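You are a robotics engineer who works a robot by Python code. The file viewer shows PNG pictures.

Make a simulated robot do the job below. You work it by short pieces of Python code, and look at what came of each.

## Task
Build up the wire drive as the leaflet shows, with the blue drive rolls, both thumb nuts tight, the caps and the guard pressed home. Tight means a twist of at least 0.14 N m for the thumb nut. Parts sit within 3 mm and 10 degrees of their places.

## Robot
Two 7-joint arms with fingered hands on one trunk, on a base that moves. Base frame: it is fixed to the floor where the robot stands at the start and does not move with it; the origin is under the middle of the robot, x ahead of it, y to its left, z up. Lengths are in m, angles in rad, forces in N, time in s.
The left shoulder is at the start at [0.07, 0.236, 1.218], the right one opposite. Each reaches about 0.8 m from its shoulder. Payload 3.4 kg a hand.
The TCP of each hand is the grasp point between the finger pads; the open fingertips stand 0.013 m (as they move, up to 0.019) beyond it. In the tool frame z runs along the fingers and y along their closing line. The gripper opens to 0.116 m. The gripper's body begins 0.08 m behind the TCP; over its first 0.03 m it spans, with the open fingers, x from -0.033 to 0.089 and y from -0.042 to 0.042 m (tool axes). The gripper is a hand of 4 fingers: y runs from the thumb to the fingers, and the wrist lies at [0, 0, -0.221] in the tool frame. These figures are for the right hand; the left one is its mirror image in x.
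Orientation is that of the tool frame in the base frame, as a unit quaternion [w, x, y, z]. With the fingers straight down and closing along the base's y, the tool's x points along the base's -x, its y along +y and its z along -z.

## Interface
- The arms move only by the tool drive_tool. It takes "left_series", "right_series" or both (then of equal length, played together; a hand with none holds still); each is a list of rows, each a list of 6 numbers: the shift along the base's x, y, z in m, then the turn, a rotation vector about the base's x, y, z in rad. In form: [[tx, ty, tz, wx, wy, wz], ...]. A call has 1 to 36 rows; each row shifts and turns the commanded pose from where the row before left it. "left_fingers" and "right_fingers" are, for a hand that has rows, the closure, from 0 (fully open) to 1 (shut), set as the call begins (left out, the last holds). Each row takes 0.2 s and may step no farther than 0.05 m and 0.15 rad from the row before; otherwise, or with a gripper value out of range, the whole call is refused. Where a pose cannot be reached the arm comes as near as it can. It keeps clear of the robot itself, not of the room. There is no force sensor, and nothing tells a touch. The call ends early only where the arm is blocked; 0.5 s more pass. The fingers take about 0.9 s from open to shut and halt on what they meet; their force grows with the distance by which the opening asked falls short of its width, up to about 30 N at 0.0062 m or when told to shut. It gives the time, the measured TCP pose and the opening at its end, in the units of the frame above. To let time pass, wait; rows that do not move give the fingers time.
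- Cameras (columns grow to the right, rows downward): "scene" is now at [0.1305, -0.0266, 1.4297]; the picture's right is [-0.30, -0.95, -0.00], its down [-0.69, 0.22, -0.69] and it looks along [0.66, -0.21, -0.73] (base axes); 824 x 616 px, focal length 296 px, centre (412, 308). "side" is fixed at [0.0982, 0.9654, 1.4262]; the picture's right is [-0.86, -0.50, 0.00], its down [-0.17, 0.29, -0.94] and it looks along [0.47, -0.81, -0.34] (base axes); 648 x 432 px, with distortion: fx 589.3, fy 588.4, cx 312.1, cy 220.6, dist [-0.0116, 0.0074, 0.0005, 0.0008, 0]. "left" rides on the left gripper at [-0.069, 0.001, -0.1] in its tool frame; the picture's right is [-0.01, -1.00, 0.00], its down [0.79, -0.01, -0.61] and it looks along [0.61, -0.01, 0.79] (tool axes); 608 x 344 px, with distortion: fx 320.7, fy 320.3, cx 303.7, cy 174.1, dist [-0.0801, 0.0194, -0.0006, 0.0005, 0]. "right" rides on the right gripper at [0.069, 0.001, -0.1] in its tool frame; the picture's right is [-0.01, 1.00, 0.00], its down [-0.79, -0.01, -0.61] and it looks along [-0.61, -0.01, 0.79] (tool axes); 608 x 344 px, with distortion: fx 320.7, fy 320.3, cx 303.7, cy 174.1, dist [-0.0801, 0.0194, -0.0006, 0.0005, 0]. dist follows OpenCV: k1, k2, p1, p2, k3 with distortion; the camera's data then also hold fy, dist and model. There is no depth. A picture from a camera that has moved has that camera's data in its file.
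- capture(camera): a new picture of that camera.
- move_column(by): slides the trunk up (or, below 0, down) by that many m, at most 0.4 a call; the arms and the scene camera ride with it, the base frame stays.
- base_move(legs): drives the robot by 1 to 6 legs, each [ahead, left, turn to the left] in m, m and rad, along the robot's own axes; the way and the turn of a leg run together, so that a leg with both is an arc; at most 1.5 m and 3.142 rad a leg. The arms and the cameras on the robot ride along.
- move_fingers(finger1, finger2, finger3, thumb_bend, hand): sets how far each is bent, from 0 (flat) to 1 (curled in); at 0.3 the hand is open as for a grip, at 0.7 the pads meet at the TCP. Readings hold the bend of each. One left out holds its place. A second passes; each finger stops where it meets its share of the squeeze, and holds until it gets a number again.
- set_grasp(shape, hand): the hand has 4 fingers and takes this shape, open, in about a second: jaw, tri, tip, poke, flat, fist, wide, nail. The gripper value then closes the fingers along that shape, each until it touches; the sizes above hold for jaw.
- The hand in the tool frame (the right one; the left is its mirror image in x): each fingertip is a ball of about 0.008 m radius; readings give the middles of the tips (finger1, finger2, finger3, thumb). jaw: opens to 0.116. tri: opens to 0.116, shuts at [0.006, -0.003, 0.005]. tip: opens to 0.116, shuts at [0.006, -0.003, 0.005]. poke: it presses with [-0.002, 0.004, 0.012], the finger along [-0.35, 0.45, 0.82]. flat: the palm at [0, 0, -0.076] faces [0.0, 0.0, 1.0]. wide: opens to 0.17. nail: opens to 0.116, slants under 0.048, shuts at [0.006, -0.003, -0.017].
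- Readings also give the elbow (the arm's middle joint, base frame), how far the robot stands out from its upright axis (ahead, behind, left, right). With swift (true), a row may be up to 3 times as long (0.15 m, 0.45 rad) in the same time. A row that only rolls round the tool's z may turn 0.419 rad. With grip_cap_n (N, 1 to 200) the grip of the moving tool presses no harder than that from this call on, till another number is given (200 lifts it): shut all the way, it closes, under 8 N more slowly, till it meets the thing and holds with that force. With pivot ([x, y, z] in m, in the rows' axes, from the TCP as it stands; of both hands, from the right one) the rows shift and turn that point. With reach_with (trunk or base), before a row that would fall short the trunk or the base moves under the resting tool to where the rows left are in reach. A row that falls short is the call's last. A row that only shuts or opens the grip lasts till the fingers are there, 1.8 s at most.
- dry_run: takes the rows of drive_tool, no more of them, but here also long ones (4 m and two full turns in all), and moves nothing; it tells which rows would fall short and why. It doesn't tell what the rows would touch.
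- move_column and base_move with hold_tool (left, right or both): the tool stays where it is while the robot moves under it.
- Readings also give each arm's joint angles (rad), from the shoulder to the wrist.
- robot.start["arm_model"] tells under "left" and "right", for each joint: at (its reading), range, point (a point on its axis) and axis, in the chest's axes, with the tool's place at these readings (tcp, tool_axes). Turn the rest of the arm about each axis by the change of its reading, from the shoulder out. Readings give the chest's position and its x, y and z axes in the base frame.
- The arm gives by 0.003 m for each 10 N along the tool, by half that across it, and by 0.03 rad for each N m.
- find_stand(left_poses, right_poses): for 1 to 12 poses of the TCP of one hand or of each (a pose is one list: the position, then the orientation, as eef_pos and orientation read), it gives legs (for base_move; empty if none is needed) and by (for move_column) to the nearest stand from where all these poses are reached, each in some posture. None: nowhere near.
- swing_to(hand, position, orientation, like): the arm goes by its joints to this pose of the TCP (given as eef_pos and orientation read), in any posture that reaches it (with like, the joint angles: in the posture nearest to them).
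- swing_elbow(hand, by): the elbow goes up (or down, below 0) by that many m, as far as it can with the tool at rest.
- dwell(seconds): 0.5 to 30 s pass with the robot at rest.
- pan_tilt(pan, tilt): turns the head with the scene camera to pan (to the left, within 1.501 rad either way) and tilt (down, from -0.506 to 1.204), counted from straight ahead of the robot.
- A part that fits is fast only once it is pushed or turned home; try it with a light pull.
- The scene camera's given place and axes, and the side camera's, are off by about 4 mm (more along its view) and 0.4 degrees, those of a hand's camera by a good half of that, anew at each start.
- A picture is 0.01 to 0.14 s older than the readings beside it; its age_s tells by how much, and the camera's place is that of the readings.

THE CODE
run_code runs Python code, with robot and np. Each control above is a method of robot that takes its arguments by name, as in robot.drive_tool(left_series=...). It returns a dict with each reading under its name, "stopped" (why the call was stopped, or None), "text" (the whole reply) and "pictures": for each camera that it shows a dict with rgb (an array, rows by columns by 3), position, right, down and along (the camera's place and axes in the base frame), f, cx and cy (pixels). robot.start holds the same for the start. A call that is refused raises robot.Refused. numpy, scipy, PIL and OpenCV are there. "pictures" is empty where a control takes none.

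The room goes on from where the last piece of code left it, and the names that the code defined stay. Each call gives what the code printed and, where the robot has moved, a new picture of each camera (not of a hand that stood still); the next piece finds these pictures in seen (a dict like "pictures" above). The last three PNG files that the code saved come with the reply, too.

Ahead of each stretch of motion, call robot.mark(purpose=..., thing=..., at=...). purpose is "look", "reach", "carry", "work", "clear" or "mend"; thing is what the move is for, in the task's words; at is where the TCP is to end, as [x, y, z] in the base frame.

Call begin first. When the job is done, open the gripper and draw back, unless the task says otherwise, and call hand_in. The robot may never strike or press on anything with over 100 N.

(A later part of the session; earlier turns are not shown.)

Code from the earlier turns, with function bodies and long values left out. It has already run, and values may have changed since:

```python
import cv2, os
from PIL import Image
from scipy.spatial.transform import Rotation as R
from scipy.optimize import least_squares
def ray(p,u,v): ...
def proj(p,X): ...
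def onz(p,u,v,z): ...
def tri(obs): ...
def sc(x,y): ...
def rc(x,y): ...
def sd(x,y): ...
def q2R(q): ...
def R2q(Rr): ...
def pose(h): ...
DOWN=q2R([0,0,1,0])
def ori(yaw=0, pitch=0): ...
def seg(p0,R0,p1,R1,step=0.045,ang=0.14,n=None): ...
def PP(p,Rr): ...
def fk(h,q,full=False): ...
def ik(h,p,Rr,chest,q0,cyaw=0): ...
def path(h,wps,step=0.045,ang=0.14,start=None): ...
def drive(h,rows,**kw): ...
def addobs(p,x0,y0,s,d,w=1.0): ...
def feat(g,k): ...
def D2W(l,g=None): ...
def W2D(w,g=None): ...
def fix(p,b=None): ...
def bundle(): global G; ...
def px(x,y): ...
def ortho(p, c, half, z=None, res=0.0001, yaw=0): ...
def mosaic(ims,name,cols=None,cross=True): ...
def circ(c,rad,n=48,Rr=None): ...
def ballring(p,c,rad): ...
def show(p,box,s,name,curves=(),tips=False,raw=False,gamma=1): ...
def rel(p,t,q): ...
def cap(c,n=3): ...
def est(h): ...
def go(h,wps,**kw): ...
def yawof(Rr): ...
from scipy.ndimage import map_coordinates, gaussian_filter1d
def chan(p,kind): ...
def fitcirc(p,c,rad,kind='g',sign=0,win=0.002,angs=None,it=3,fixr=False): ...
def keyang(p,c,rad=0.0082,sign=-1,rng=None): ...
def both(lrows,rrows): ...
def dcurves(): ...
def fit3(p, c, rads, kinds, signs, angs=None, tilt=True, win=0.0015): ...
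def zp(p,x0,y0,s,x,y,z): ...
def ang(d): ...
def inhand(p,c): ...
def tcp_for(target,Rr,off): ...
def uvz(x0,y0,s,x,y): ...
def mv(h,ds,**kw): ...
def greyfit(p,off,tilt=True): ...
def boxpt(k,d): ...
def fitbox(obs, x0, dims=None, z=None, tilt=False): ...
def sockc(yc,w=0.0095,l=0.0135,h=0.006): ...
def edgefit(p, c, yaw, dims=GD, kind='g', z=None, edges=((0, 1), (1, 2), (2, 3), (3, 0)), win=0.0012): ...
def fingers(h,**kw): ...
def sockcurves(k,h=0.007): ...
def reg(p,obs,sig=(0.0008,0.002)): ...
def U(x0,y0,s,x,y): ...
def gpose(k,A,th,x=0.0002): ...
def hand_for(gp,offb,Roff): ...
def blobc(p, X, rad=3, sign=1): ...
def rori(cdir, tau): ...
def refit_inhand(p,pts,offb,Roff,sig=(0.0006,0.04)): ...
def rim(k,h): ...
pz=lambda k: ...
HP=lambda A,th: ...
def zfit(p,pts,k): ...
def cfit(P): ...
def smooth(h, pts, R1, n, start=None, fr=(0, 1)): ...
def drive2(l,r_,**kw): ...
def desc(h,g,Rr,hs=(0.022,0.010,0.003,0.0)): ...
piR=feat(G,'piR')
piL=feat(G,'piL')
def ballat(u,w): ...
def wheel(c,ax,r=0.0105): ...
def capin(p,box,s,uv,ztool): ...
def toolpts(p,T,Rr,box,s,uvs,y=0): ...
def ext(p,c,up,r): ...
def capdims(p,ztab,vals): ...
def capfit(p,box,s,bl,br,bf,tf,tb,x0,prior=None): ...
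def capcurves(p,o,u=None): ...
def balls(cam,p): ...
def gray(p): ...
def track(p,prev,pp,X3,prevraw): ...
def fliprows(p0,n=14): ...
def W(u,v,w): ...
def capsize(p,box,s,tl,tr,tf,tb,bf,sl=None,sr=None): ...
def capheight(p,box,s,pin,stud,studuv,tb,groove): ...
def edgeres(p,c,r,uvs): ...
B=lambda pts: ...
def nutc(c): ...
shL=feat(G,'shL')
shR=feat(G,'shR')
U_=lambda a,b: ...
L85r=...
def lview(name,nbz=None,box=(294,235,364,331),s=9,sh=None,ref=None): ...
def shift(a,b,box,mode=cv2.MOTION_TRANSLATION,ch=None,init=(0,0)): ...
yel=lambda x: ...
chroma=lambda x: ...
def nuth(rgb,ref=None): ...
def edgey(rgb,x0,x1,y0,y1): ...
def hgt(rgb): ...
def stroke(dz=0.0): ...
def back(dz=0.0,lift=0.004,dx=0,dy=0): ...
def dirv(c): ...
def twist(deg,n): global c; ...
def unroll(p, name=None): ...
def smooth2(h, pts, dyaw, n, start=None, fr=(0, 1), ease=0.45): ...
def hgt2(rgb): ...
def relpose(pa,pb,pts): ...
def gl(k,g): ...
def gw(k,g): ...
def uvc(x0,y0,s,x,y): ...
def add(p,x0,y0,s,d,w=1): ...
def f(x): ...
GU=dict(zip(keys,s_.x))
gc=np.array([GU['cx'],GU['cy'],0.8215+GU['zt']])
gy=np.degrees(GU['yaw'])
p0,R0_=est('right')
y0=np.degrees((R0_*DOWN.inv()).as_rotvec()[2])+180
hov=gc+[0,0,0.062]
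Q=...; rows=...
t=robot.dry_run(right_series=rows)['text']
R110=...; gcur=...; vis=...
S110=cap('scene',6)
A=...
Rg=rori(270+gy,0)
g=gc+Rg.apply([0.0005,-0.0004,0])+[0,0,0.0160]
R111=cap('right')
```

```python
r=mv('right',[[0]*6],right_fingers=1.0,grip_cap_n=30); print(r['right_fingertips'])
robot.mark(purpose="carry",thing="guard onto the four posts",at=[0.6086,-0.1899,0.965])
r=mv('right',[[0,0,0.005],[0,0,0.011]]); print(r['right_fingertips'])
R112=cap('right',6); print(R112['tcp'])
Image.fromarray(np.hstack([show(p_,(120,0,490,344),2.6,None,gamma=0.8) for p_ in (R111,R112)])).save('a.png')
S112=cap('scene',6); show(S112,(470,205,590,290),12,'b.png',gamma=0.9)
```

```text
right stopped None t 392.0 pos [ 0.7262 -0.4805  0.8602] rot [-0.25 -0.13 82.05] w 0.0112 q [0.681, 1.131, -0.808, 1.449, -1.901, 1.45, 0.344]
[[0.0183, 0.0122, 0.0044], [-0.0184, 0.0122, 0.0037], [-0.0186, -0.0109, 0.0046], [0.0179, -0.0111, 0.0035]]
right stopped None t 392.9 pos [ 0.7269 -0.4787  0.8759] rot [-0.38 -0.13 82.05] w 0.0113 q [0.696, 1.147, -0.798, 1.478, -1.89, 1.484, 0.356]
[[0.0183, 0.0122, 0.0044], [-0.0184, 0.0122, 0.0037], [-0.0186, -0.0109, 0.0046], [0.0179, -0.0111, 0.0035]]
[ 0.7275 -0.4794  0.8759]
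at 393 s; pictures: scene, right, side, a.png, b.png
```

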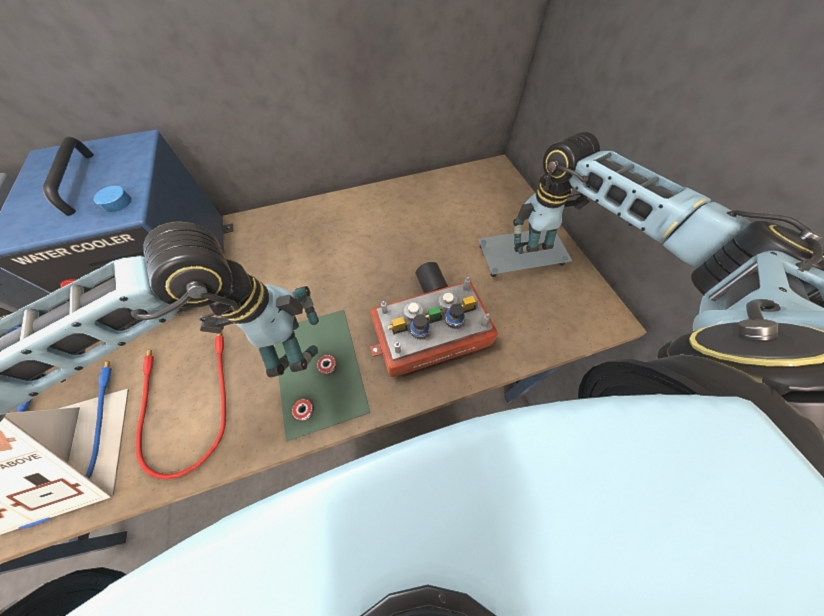

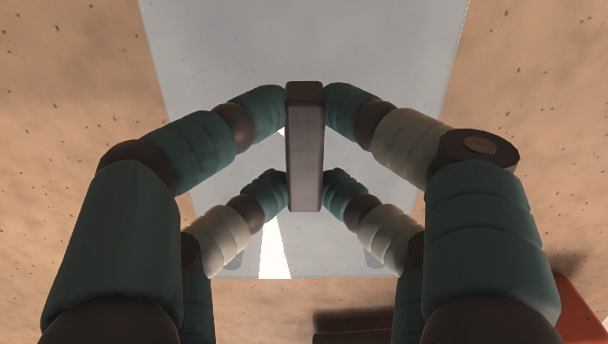

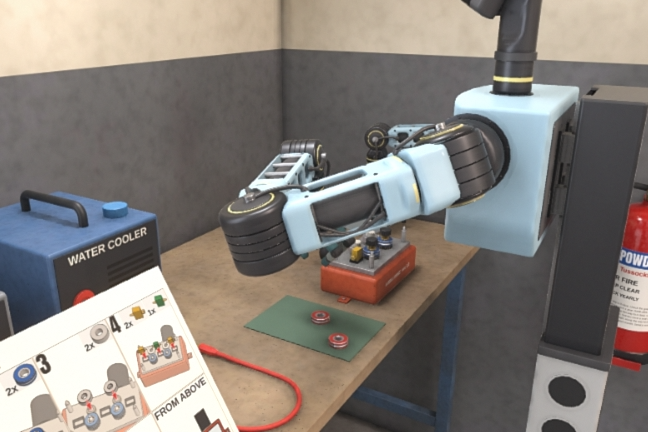

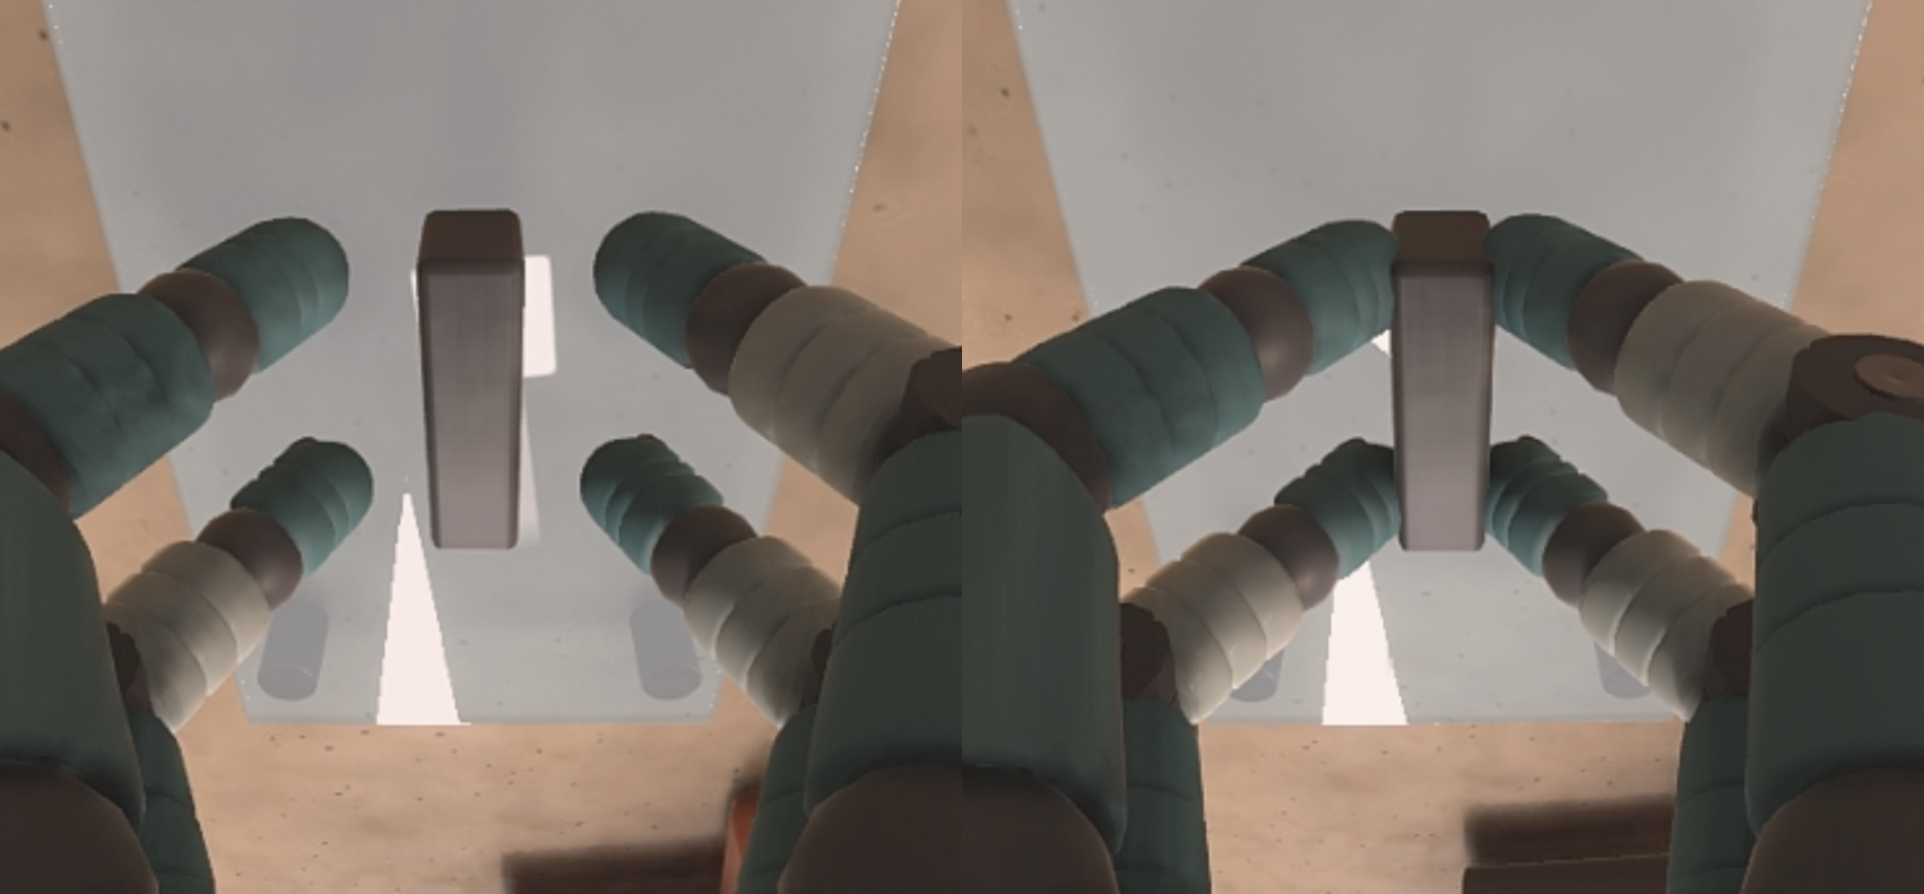

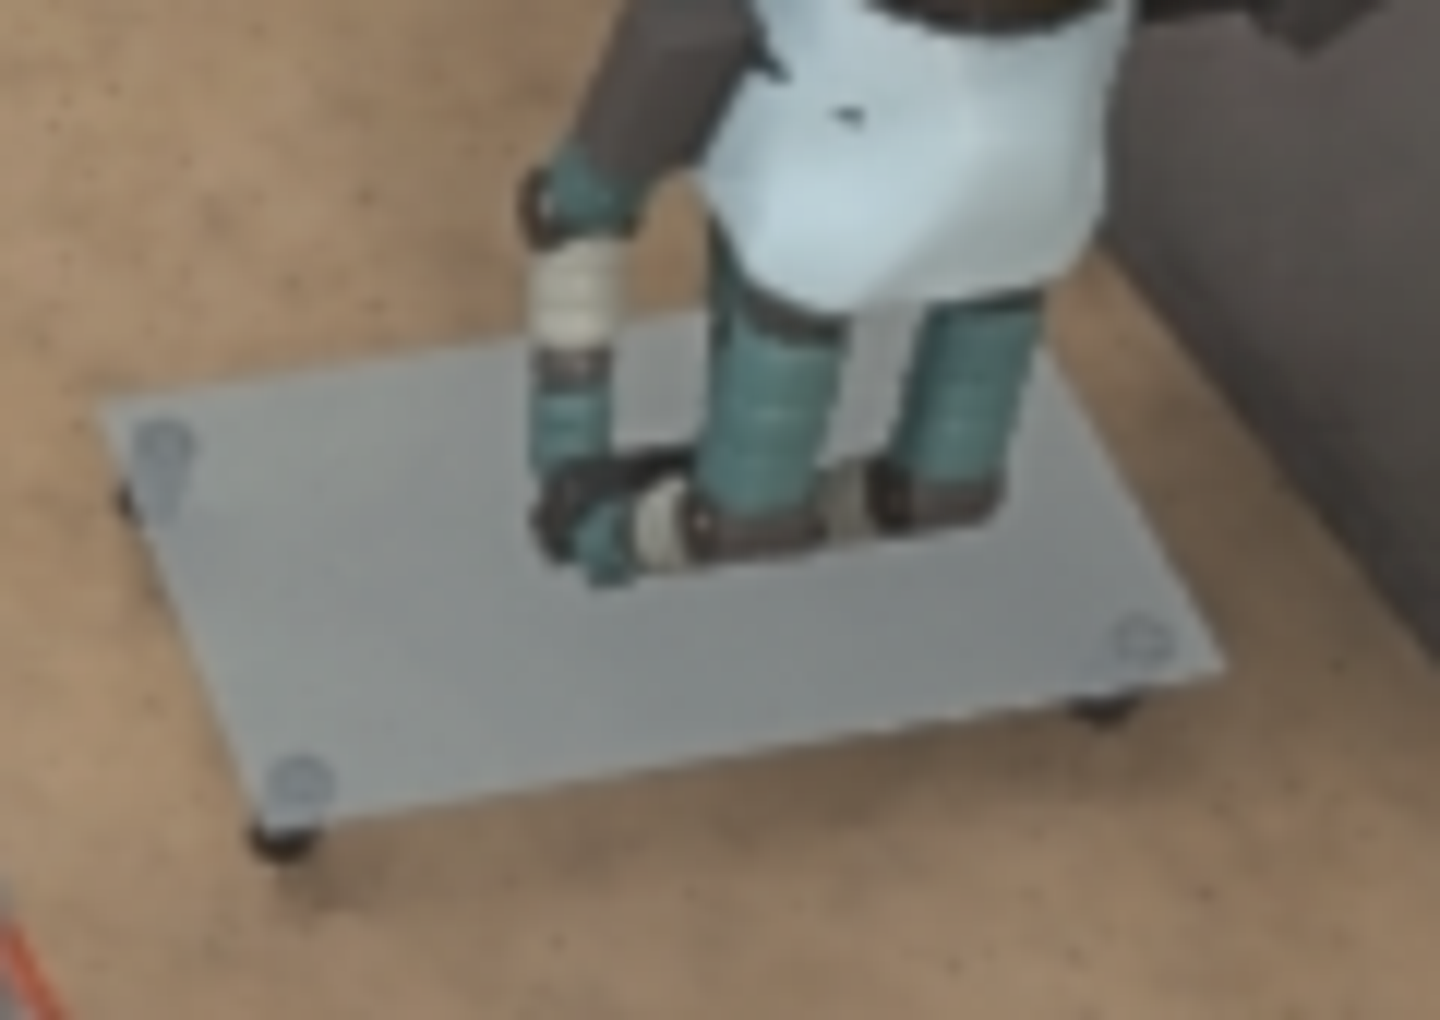

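```python
def edge1(prof,lo):
    d=np.abs(gaussian_filter1d(prof.astype(float),0.8,order=1)); i=int(np.argmax(d[2:-2]))+2; w=d[i-2:i+3]; w=np.clip(w-0.15*d[i],0,None); return lo+np.sum(w*np.arange(i-2,i+3))/w.sum()
def gedges(p):
    im=p['rgb'].astype(float); ch=(im[...,0]-im[...,2])/(im.mean(2)+5); g=im.mean(2); E=[]
    for v in list(range(4,104,8)):
        u=int(137+v*0.262); E.append(('sL',(edge1(ch[v-1:v+2,u-9:u+10].mean(0),u-9),v)))
        u=int(466-v*0.255); E.append(('sR',(edge1(ch[v-1:v+2,u-9:u+10].mean(0),u-9),v)))
    for v in (198,202):
        u=int(137+v*0.275); E.append(('sL',(edge1(ch[v,u-6:u+7],u-6),v)))
    for u in list(range(228,254,6))+list(range(304,384,8)): E.append(('far',(u,edge1(ch[270:287,u-1:u+2].mean(1),270))))
    for u in (297,302,307,311):
        E.append(('hb',(u,edge1(g[74:89,u],74)))); E.append(('ht',(u,edge1(g[206:218,u],206))))
    return E
def gres(p,E,c,Rw,dm):
    # distances (px) of the edge points from the model's lines
    f=fix(p); out=[]; t=np.linspace(-1,1,401)[:,None]
    L={'sL':np.c_[0*t+dm['A'],t*dm['B'],0*t],'sR':np.c_[0*t-dm['A'],t*dm['B'],0*t],'far':np.c_[t*dm['A'],0*t+dm['B'],0*t],'hb':np.c_[t*0.01,0*t-dm['hl'],0*t],'ht':np.c_[t*0.01,0*t+dm['hl']-0.0004,0*t+dm['hh']-0.0004]}
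    U={}
    for k,X in L.items():
        if k[0]=='s': X=X[X[:,1]>-0.075]
        U[k]=proj(f,c+Rw.apply(X))
    for k,(u,v) in E:
        uv=U[k]
        if k[0]=='s': o=np.argsort(uv[:,1]); out.append(np.interp(v,uv[o,1],uv[o,0])-u)
        else: o=np.argsort(uv[:,0]); out.append(np.interp(u,uv[o,0],uv[o,1])-v)
    return np.array(out)
E1=gedges(R111)
def f(x):
    dm=dict(A=x[4],B=x[5],hl=x[6],hh=x[7])
    return np.r_[gres(R111,E1,x[:3],R.from_euler('z',x[3]),dm),(x[2]-0.8438)/0.002,(x[5]-x[4]-(0.0882-0.0441))/0.002,(x[7]-0.02)/0.002]
s_=least_squares(f,[*gc,GU['yaw'],0.0543,0.1,0.025,0.02],x_scale=0.001,loss='soft_l1',f_scale=0.3); x1=s_.x; print(np.round(x1,5),np.degrees(x1[3])); print(np.round(s_.fun,1))
DM=dict(A=x1[4],B=x1[5],hl=x1[6],hh=x1[7])
ci=inhand(R111,x1[:3]); Ri=R111['R'].inv()*R.from_euler('z',x1[3]); print('in hand before',ci)
def gfit(p,ci,Ri):
    E=gedges(p)
    def f(x): return np.r_[gres(p,E,p['tcp']+p['R'].apply(ci+x[:3]),p['R']*Ri*R.from_rotvec(x[3:]),DM),x[:3]/0.01,x[3:]/0.05]
    s_=least_squares(f,np.zeros(6),x_scale=0.001,loss='soft_l1',f_scale=0.3); print('d mm',np.round(s_.x[:3]*1000,2),'deg',np.round(np.degrees(s_.x[3:]),2),'res',np.round(np.median(np.abs(s_.fun)),2),np.round(np.abs(s_.fun).max(),2))
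    return ci+s_.x[:3],Ri*R.from_rotvec(s_.x[3:])
ci2,Ri2=gfit(R112,ci,Ri); print(ci2,np.degrees((R112['R']*Ri2).as_rotvec()))
def gpts(c,Rw):
    ring=lambda a,b,z:np.concatenate([np.linspace(p_,q_,25) for p_,q_ in zip(*(lambda Q:(Q[:-1],Q[1:]))(np.array([[a,b,z],[a,-b,z],[-a,-b,z],[-a,b,z],[a,b,z]])))])
    out=[ring(DM['A'],DM['B'],0),ring(0.007,DM['hl'],DM['hh'])]
    for sx,sy in ((1,1),(-1,1),(-1,-1),(1,-1)):
        for z in (-0.003,-0.0223): out.append(circ(np.array([sx*0.0441,sy*0.0882,z]),0.0062))
    return [c+Rw.apply(X) for X in out]
show(R111,(190,60,420,290),5,'a.png',gamma=0.8,curves=[vis(R111,c_) for c_ in gpts(x1[:3],R.from_euler('z',x1[3]))[:6]])
show(S112,(470,205,590,290),12,'b.png',gamma=0.9,curves=gpts(R112['tcp']+R112['R'].apply(ci2),R112['R']*Ri2))
```

```text
[ 0.7271 -0.4799  0.844  -0.1371  0.0543  0.0994  0.0243  0.0197] -7.857799525828476
[-0.   0.1  0.1  0.  -0.2  0.1 -0.1  0.1  0.  -0.  -0.1 -0.  -0.  -0.1  0.   0.   0.1  0.  -0.1 -0.  -0.  -0.  -0.  -0.1  0.1 -0.   0.   0.1 -0.1  0.  -0.1
 -0.1 -0.1  0.2  0.1  0.   0.1 -0.  -0.1 -0.1 -0.   0.  -0.   0.   0.1 -0.   0.1 -0.  -0.   0.1 -0.1  0.1  0.5 -0.1]
in hand before [-0.0013 -0.0002  0.0168]
d mm [ 0.16  0.71 -0.67] deg [-0.38 -0.98 -0.61] res 0.07 0.44
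[-0.0011  0.0005  0.0162] [-0.4553 -1.0558 -8.4905]
at 393 s; pictures: a.png, b.png
```

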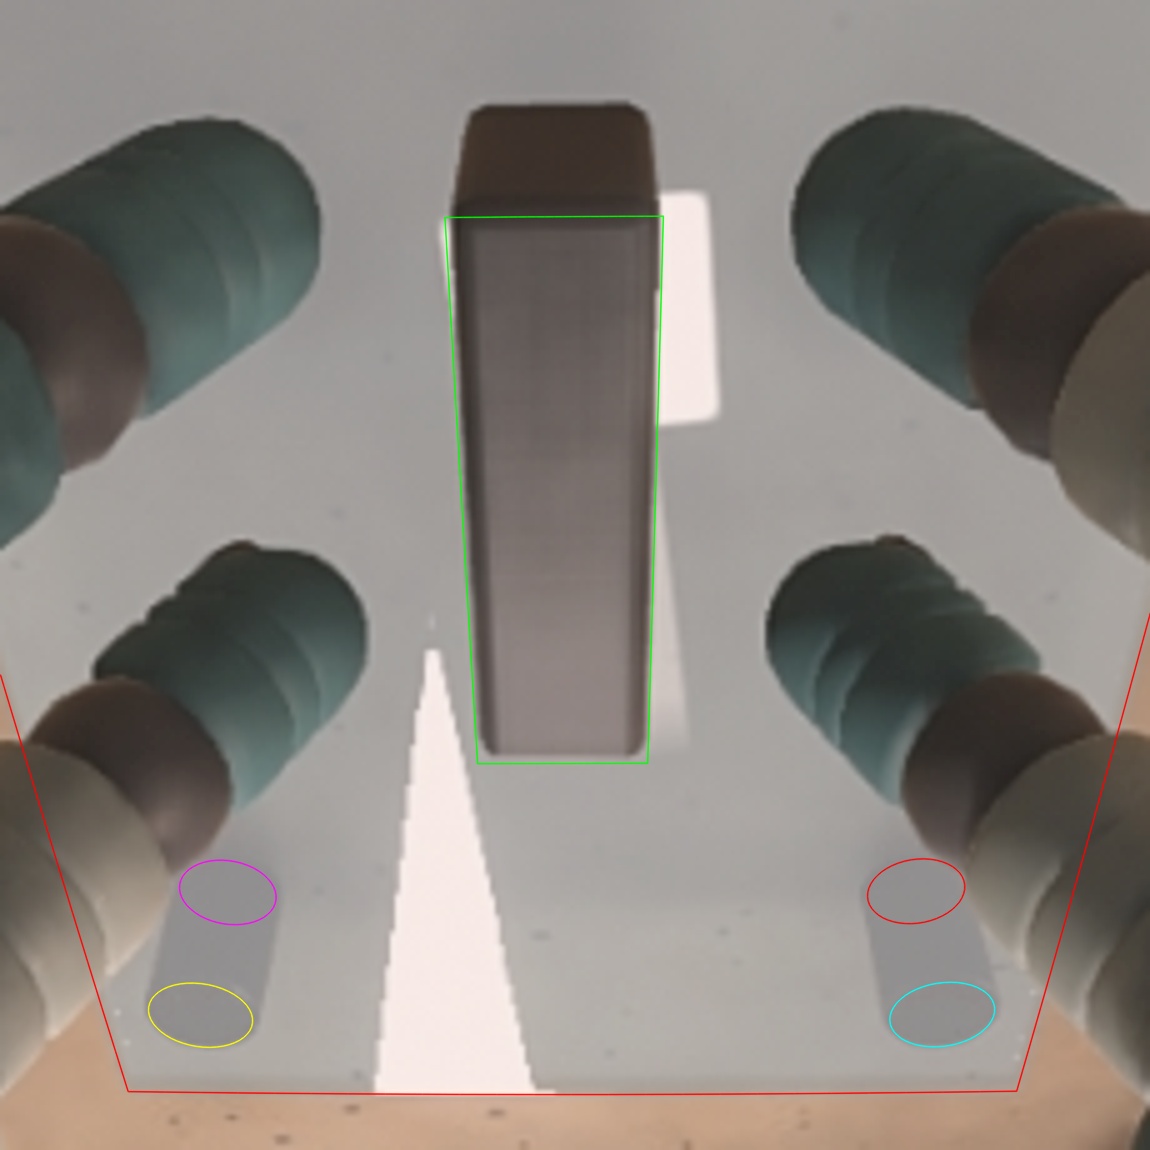

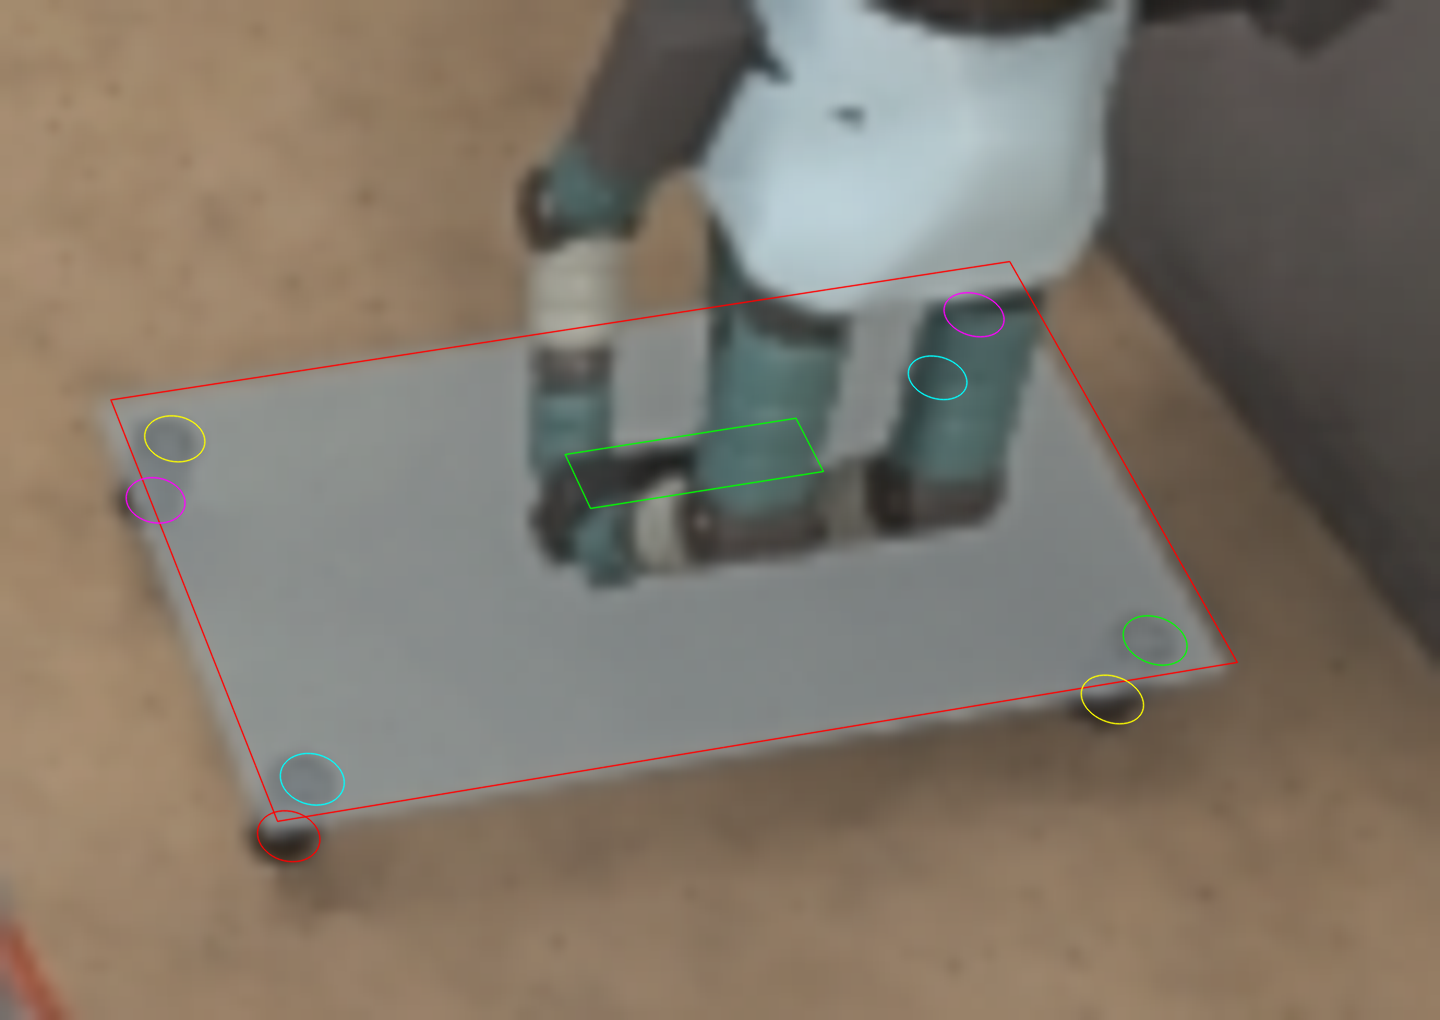

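```python
print(G)
PO={k:feat(G,'po'+k) for k in ('FL','FR','NL','NR')}; DC=np.mean(list(PO.values()),0); dyaw=np.arctan2(*(PO['FL']+PO['NL']-PO['FR']-PO['NR'])[[1,0]])-np.pi/2; print(DC,np.degrees(dyaw))
Rt=R.from_euler('z',dyaw)*Ri2.inv()
tg=np.r_[DC[:2],0.9335+0.007+0.0223]-Rt.apply(ci2); print(tg)
rows,Q=smooth('right',[[0.724,-0.470,0.925],[0.70,-0.42,0.985],[0.65,-0.30,1.012],[tg[0]+0.003,tg[1]-0.012,1.0],tg],Rt,16,fr=(0.1,0.85))
print(np.round(Q,3))
t=robot.dry_run(right_series=rows)['text']; print(t[:300])
if t.startswith('every row'):
    r=drive('right',rows)
    R113=cap('right',6); L113=cap('left',6); S113=cap('scene',6); print(R113['tcp'],L113['tcp'],L85r['tcp'])
    posts=[circ(PO[k],0.002) for k in PO]+[circ(np.r_[PO[k][:2],0.926],0.0055) for k in PO]
    gp=gpts(R113['tcp']+R113['R'].apply(ci2),R113['R']*Ri2)
    show(R113,(0,0,608,344),2.5,'a.png',gamma=0.8,curves=[vis(R113,c_) for c_ in gp[:6]+posts if len(vis(R113,c_))])
    show(L85r|{'rgb':L113['rgb']},(255,225,425,344),9,'b.png',gamma=0.8,curves=posts+gp[3::2])
    show(S113,(365,255,515,365),10,'c.png',gamma=0.9,curves=posts+gp[3::2])
```

```text
{'cx': np.float64(0.6085635249821822), 'cy': np.float64(-0.189923052663187), 'yaw': np.float64(-0.014801693221835424), 'z': np.float64(0.8944483537745681), 'a': np.float64(0.044050916026419674), 'b': np.float64(0.08820569280303886), 'hp': np.float64(0.03914609690568528), 'xs': np.float64(-0.018569499808776164), 'ys': np.float64(0.036263900912972366), 'hs': np.float64(0.03344057301102213), 'xi': np.float64(0.019083638458330807), 'hi': np.float64(0.02798752611311489), 'A': np.float64(0.05612551214868629), 'B': np.float64(0.1014327922444102)}
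[ 0.6086 -0.1899  0.9336] -0.8480745512585496
[ 0.6093 -0.1911  0.9789]
right max step 0.03291101418463844 0.014076883892312292
[[ 0.727 -0.479  0.876]
 [ 0.727 -0.478  0.891]
 [ 0.726 -0.474  0.91 ]
 [ 0.723 -0.468  0.93 ]
 [ 0.717 -0.456  0.951]
 [ 0.709 -0.439  0.971]
 [ 0.699 -0.417  0.987]
 [ 0.688 -0.392  0.998]
 [ 0.677 -0.366  1.004]
 [ 0.665 -0.337  1.008]
 [ 0.653 -0.307  1.011]
 [ 0.64  -0.277  1.015]
 [ 0.629 -0.249  1.017]
 [ 0.62  -0.226  1.014]
 [ 0.614 -0.209  1.006]
 [ 0.611 -0.198  0.993]
 [ 0.609 -0.191  0.979]]
every row is in reach
right fingertips at the last pose, as now bent (base frame): [[0.597, -0.21, 0.976], [0.598, -0.172, 0.976], [0.621, -0.172, 0.976], [0.62, -0.209, 0.977]]
right stopped None t 397.3 pos [ 0.609  -0.1914  0.9816] rot [ 1.14  0.25 89.19] w 0.0112 q [1.105, 0.887, -1.147, 2.251, -1.749, 1.787, 1.304]
[ 0.6104 -0.1913  0.9816] [0.6094 0.0406 0.9577] [0.6095 0.0414 0.9579]
at 397 s; pictures: scene, right, side, a.png, b.png, c.png
```

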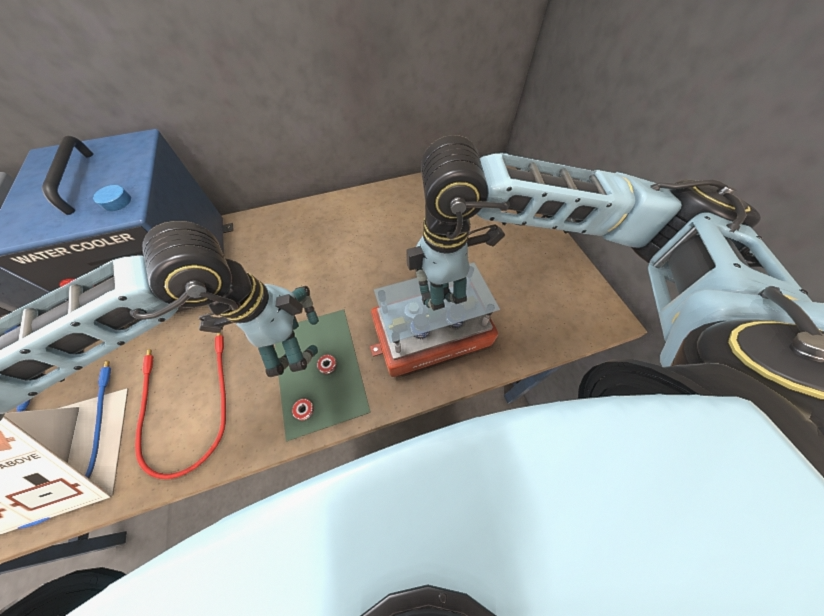

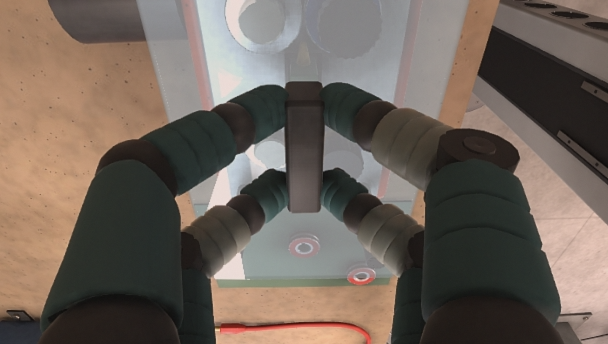

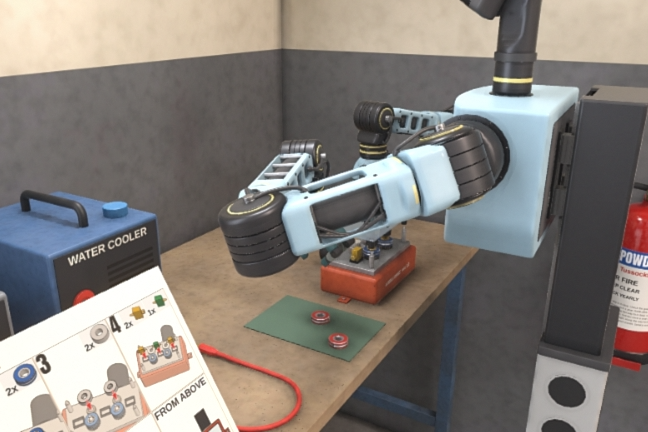

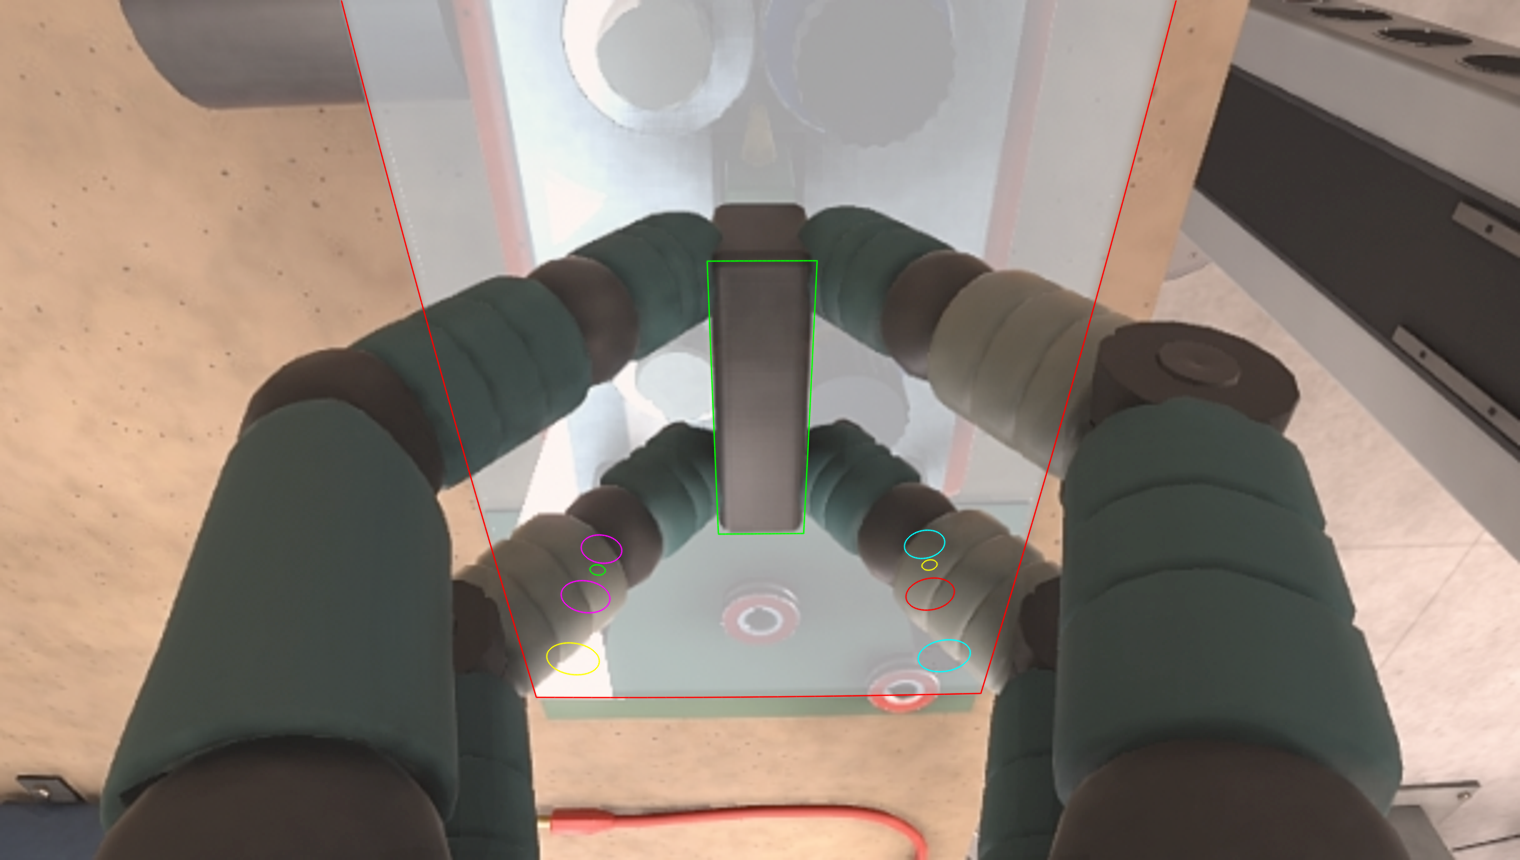

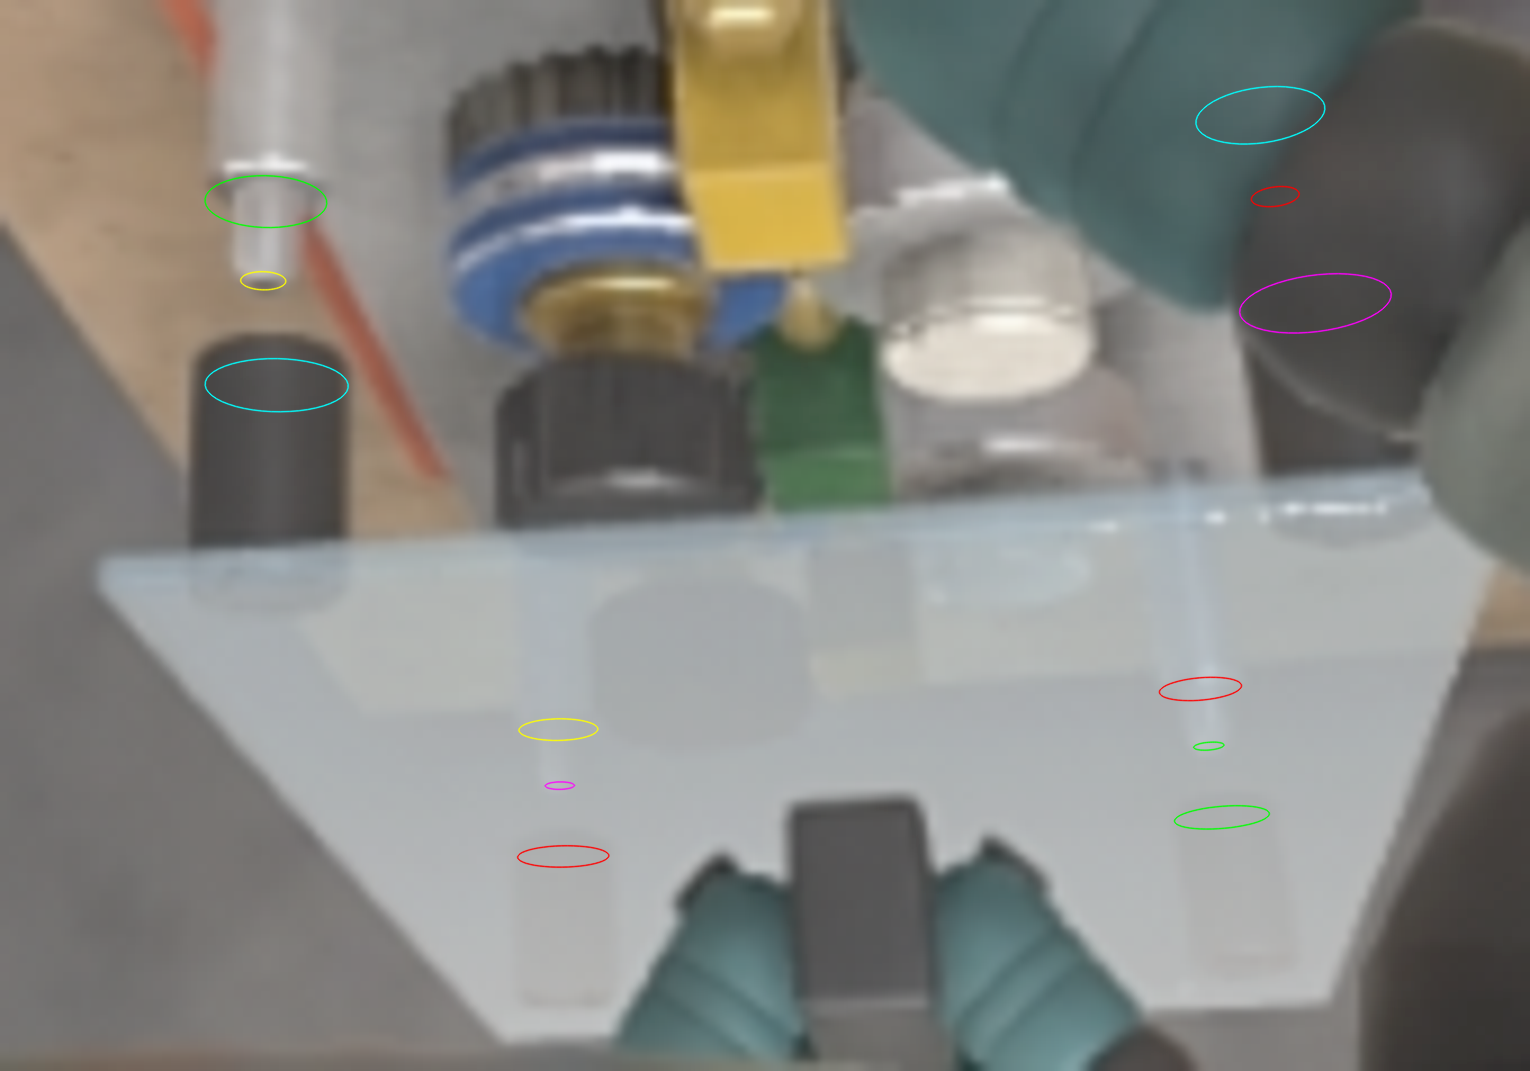

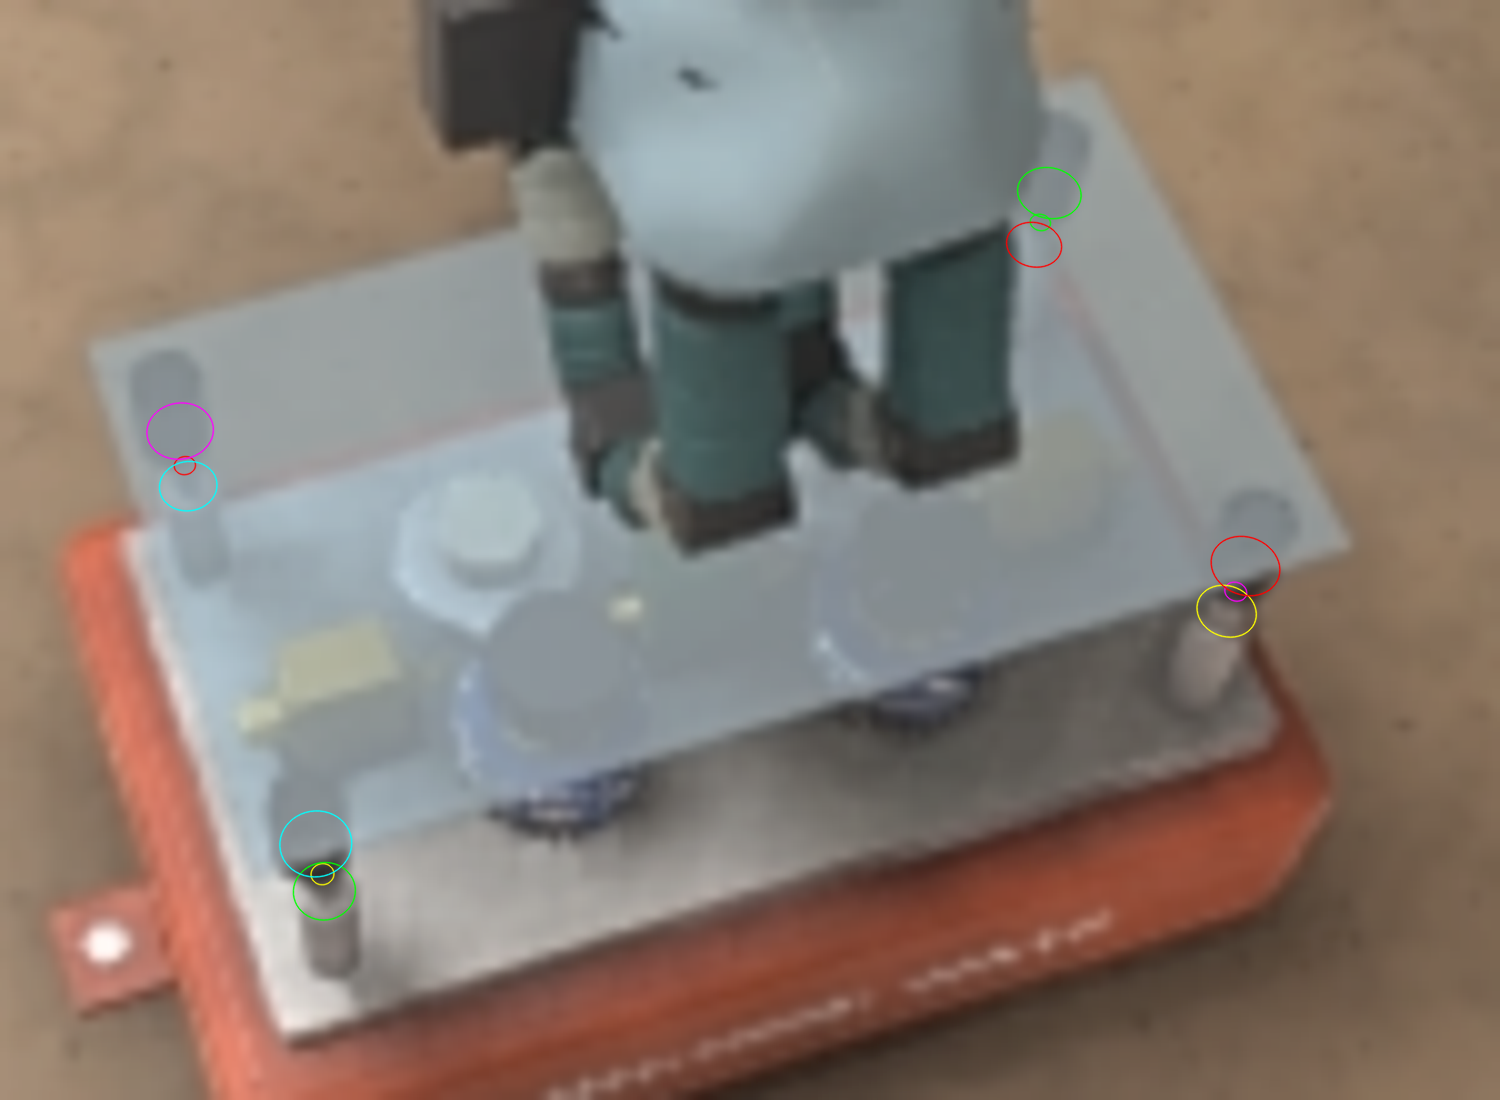

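```python
def enh(p,box,s,name,curves=(),sig=12,k=5):
    im=p['rgb'].astype(np.float32); lo=cv2.GaussianBlur(im,(0,0),sig); e=np.clip(128+(im-lo)*k,0,255).astype(np.uint8)
    return show(p|{'rgb':e},box,s,name,curves=curves)
cur=[circ(np.r_[shR[:2],0.9385],0.0128),circ(np.r_[piR[:2],0.9255],0.010),circ(np.r_[piR[:2],0.9145],0.0183),circ(np.r_[piL[:2],0.9255],0.010),circ(np.r_[shL[:2],0.9385],0.0128)]
pl=np.array([feat(G,k) for k in ('cFR','cFL','cNL','cNR')]); cur+=[vis(R113,np.linspace(pl[0],pl[1],40)),vis(R113,np.linspace(pl[2],pl[3],40))]
enh(R113,(180,0,430,210),6,'a.png',curves=cur,k=4)
enh(L85r|{'rgb':L113['rgb']},(295,285,410,340),13,'b.png',curves=posts,sig=5,k=10)
A=[enh(S113,(372,284,398,318),20,None,sig=5,k=5),enh(S113,(385,325,411,359),20,None,sig=5,k=3),enh(S113,(476,296,502,330),20,None,sig=5,k=3)]
Image.fromarray(np.hstack(A)).save('c.png')
```

```text
at 397 s; pictures: a.png, b.png, c.png
```

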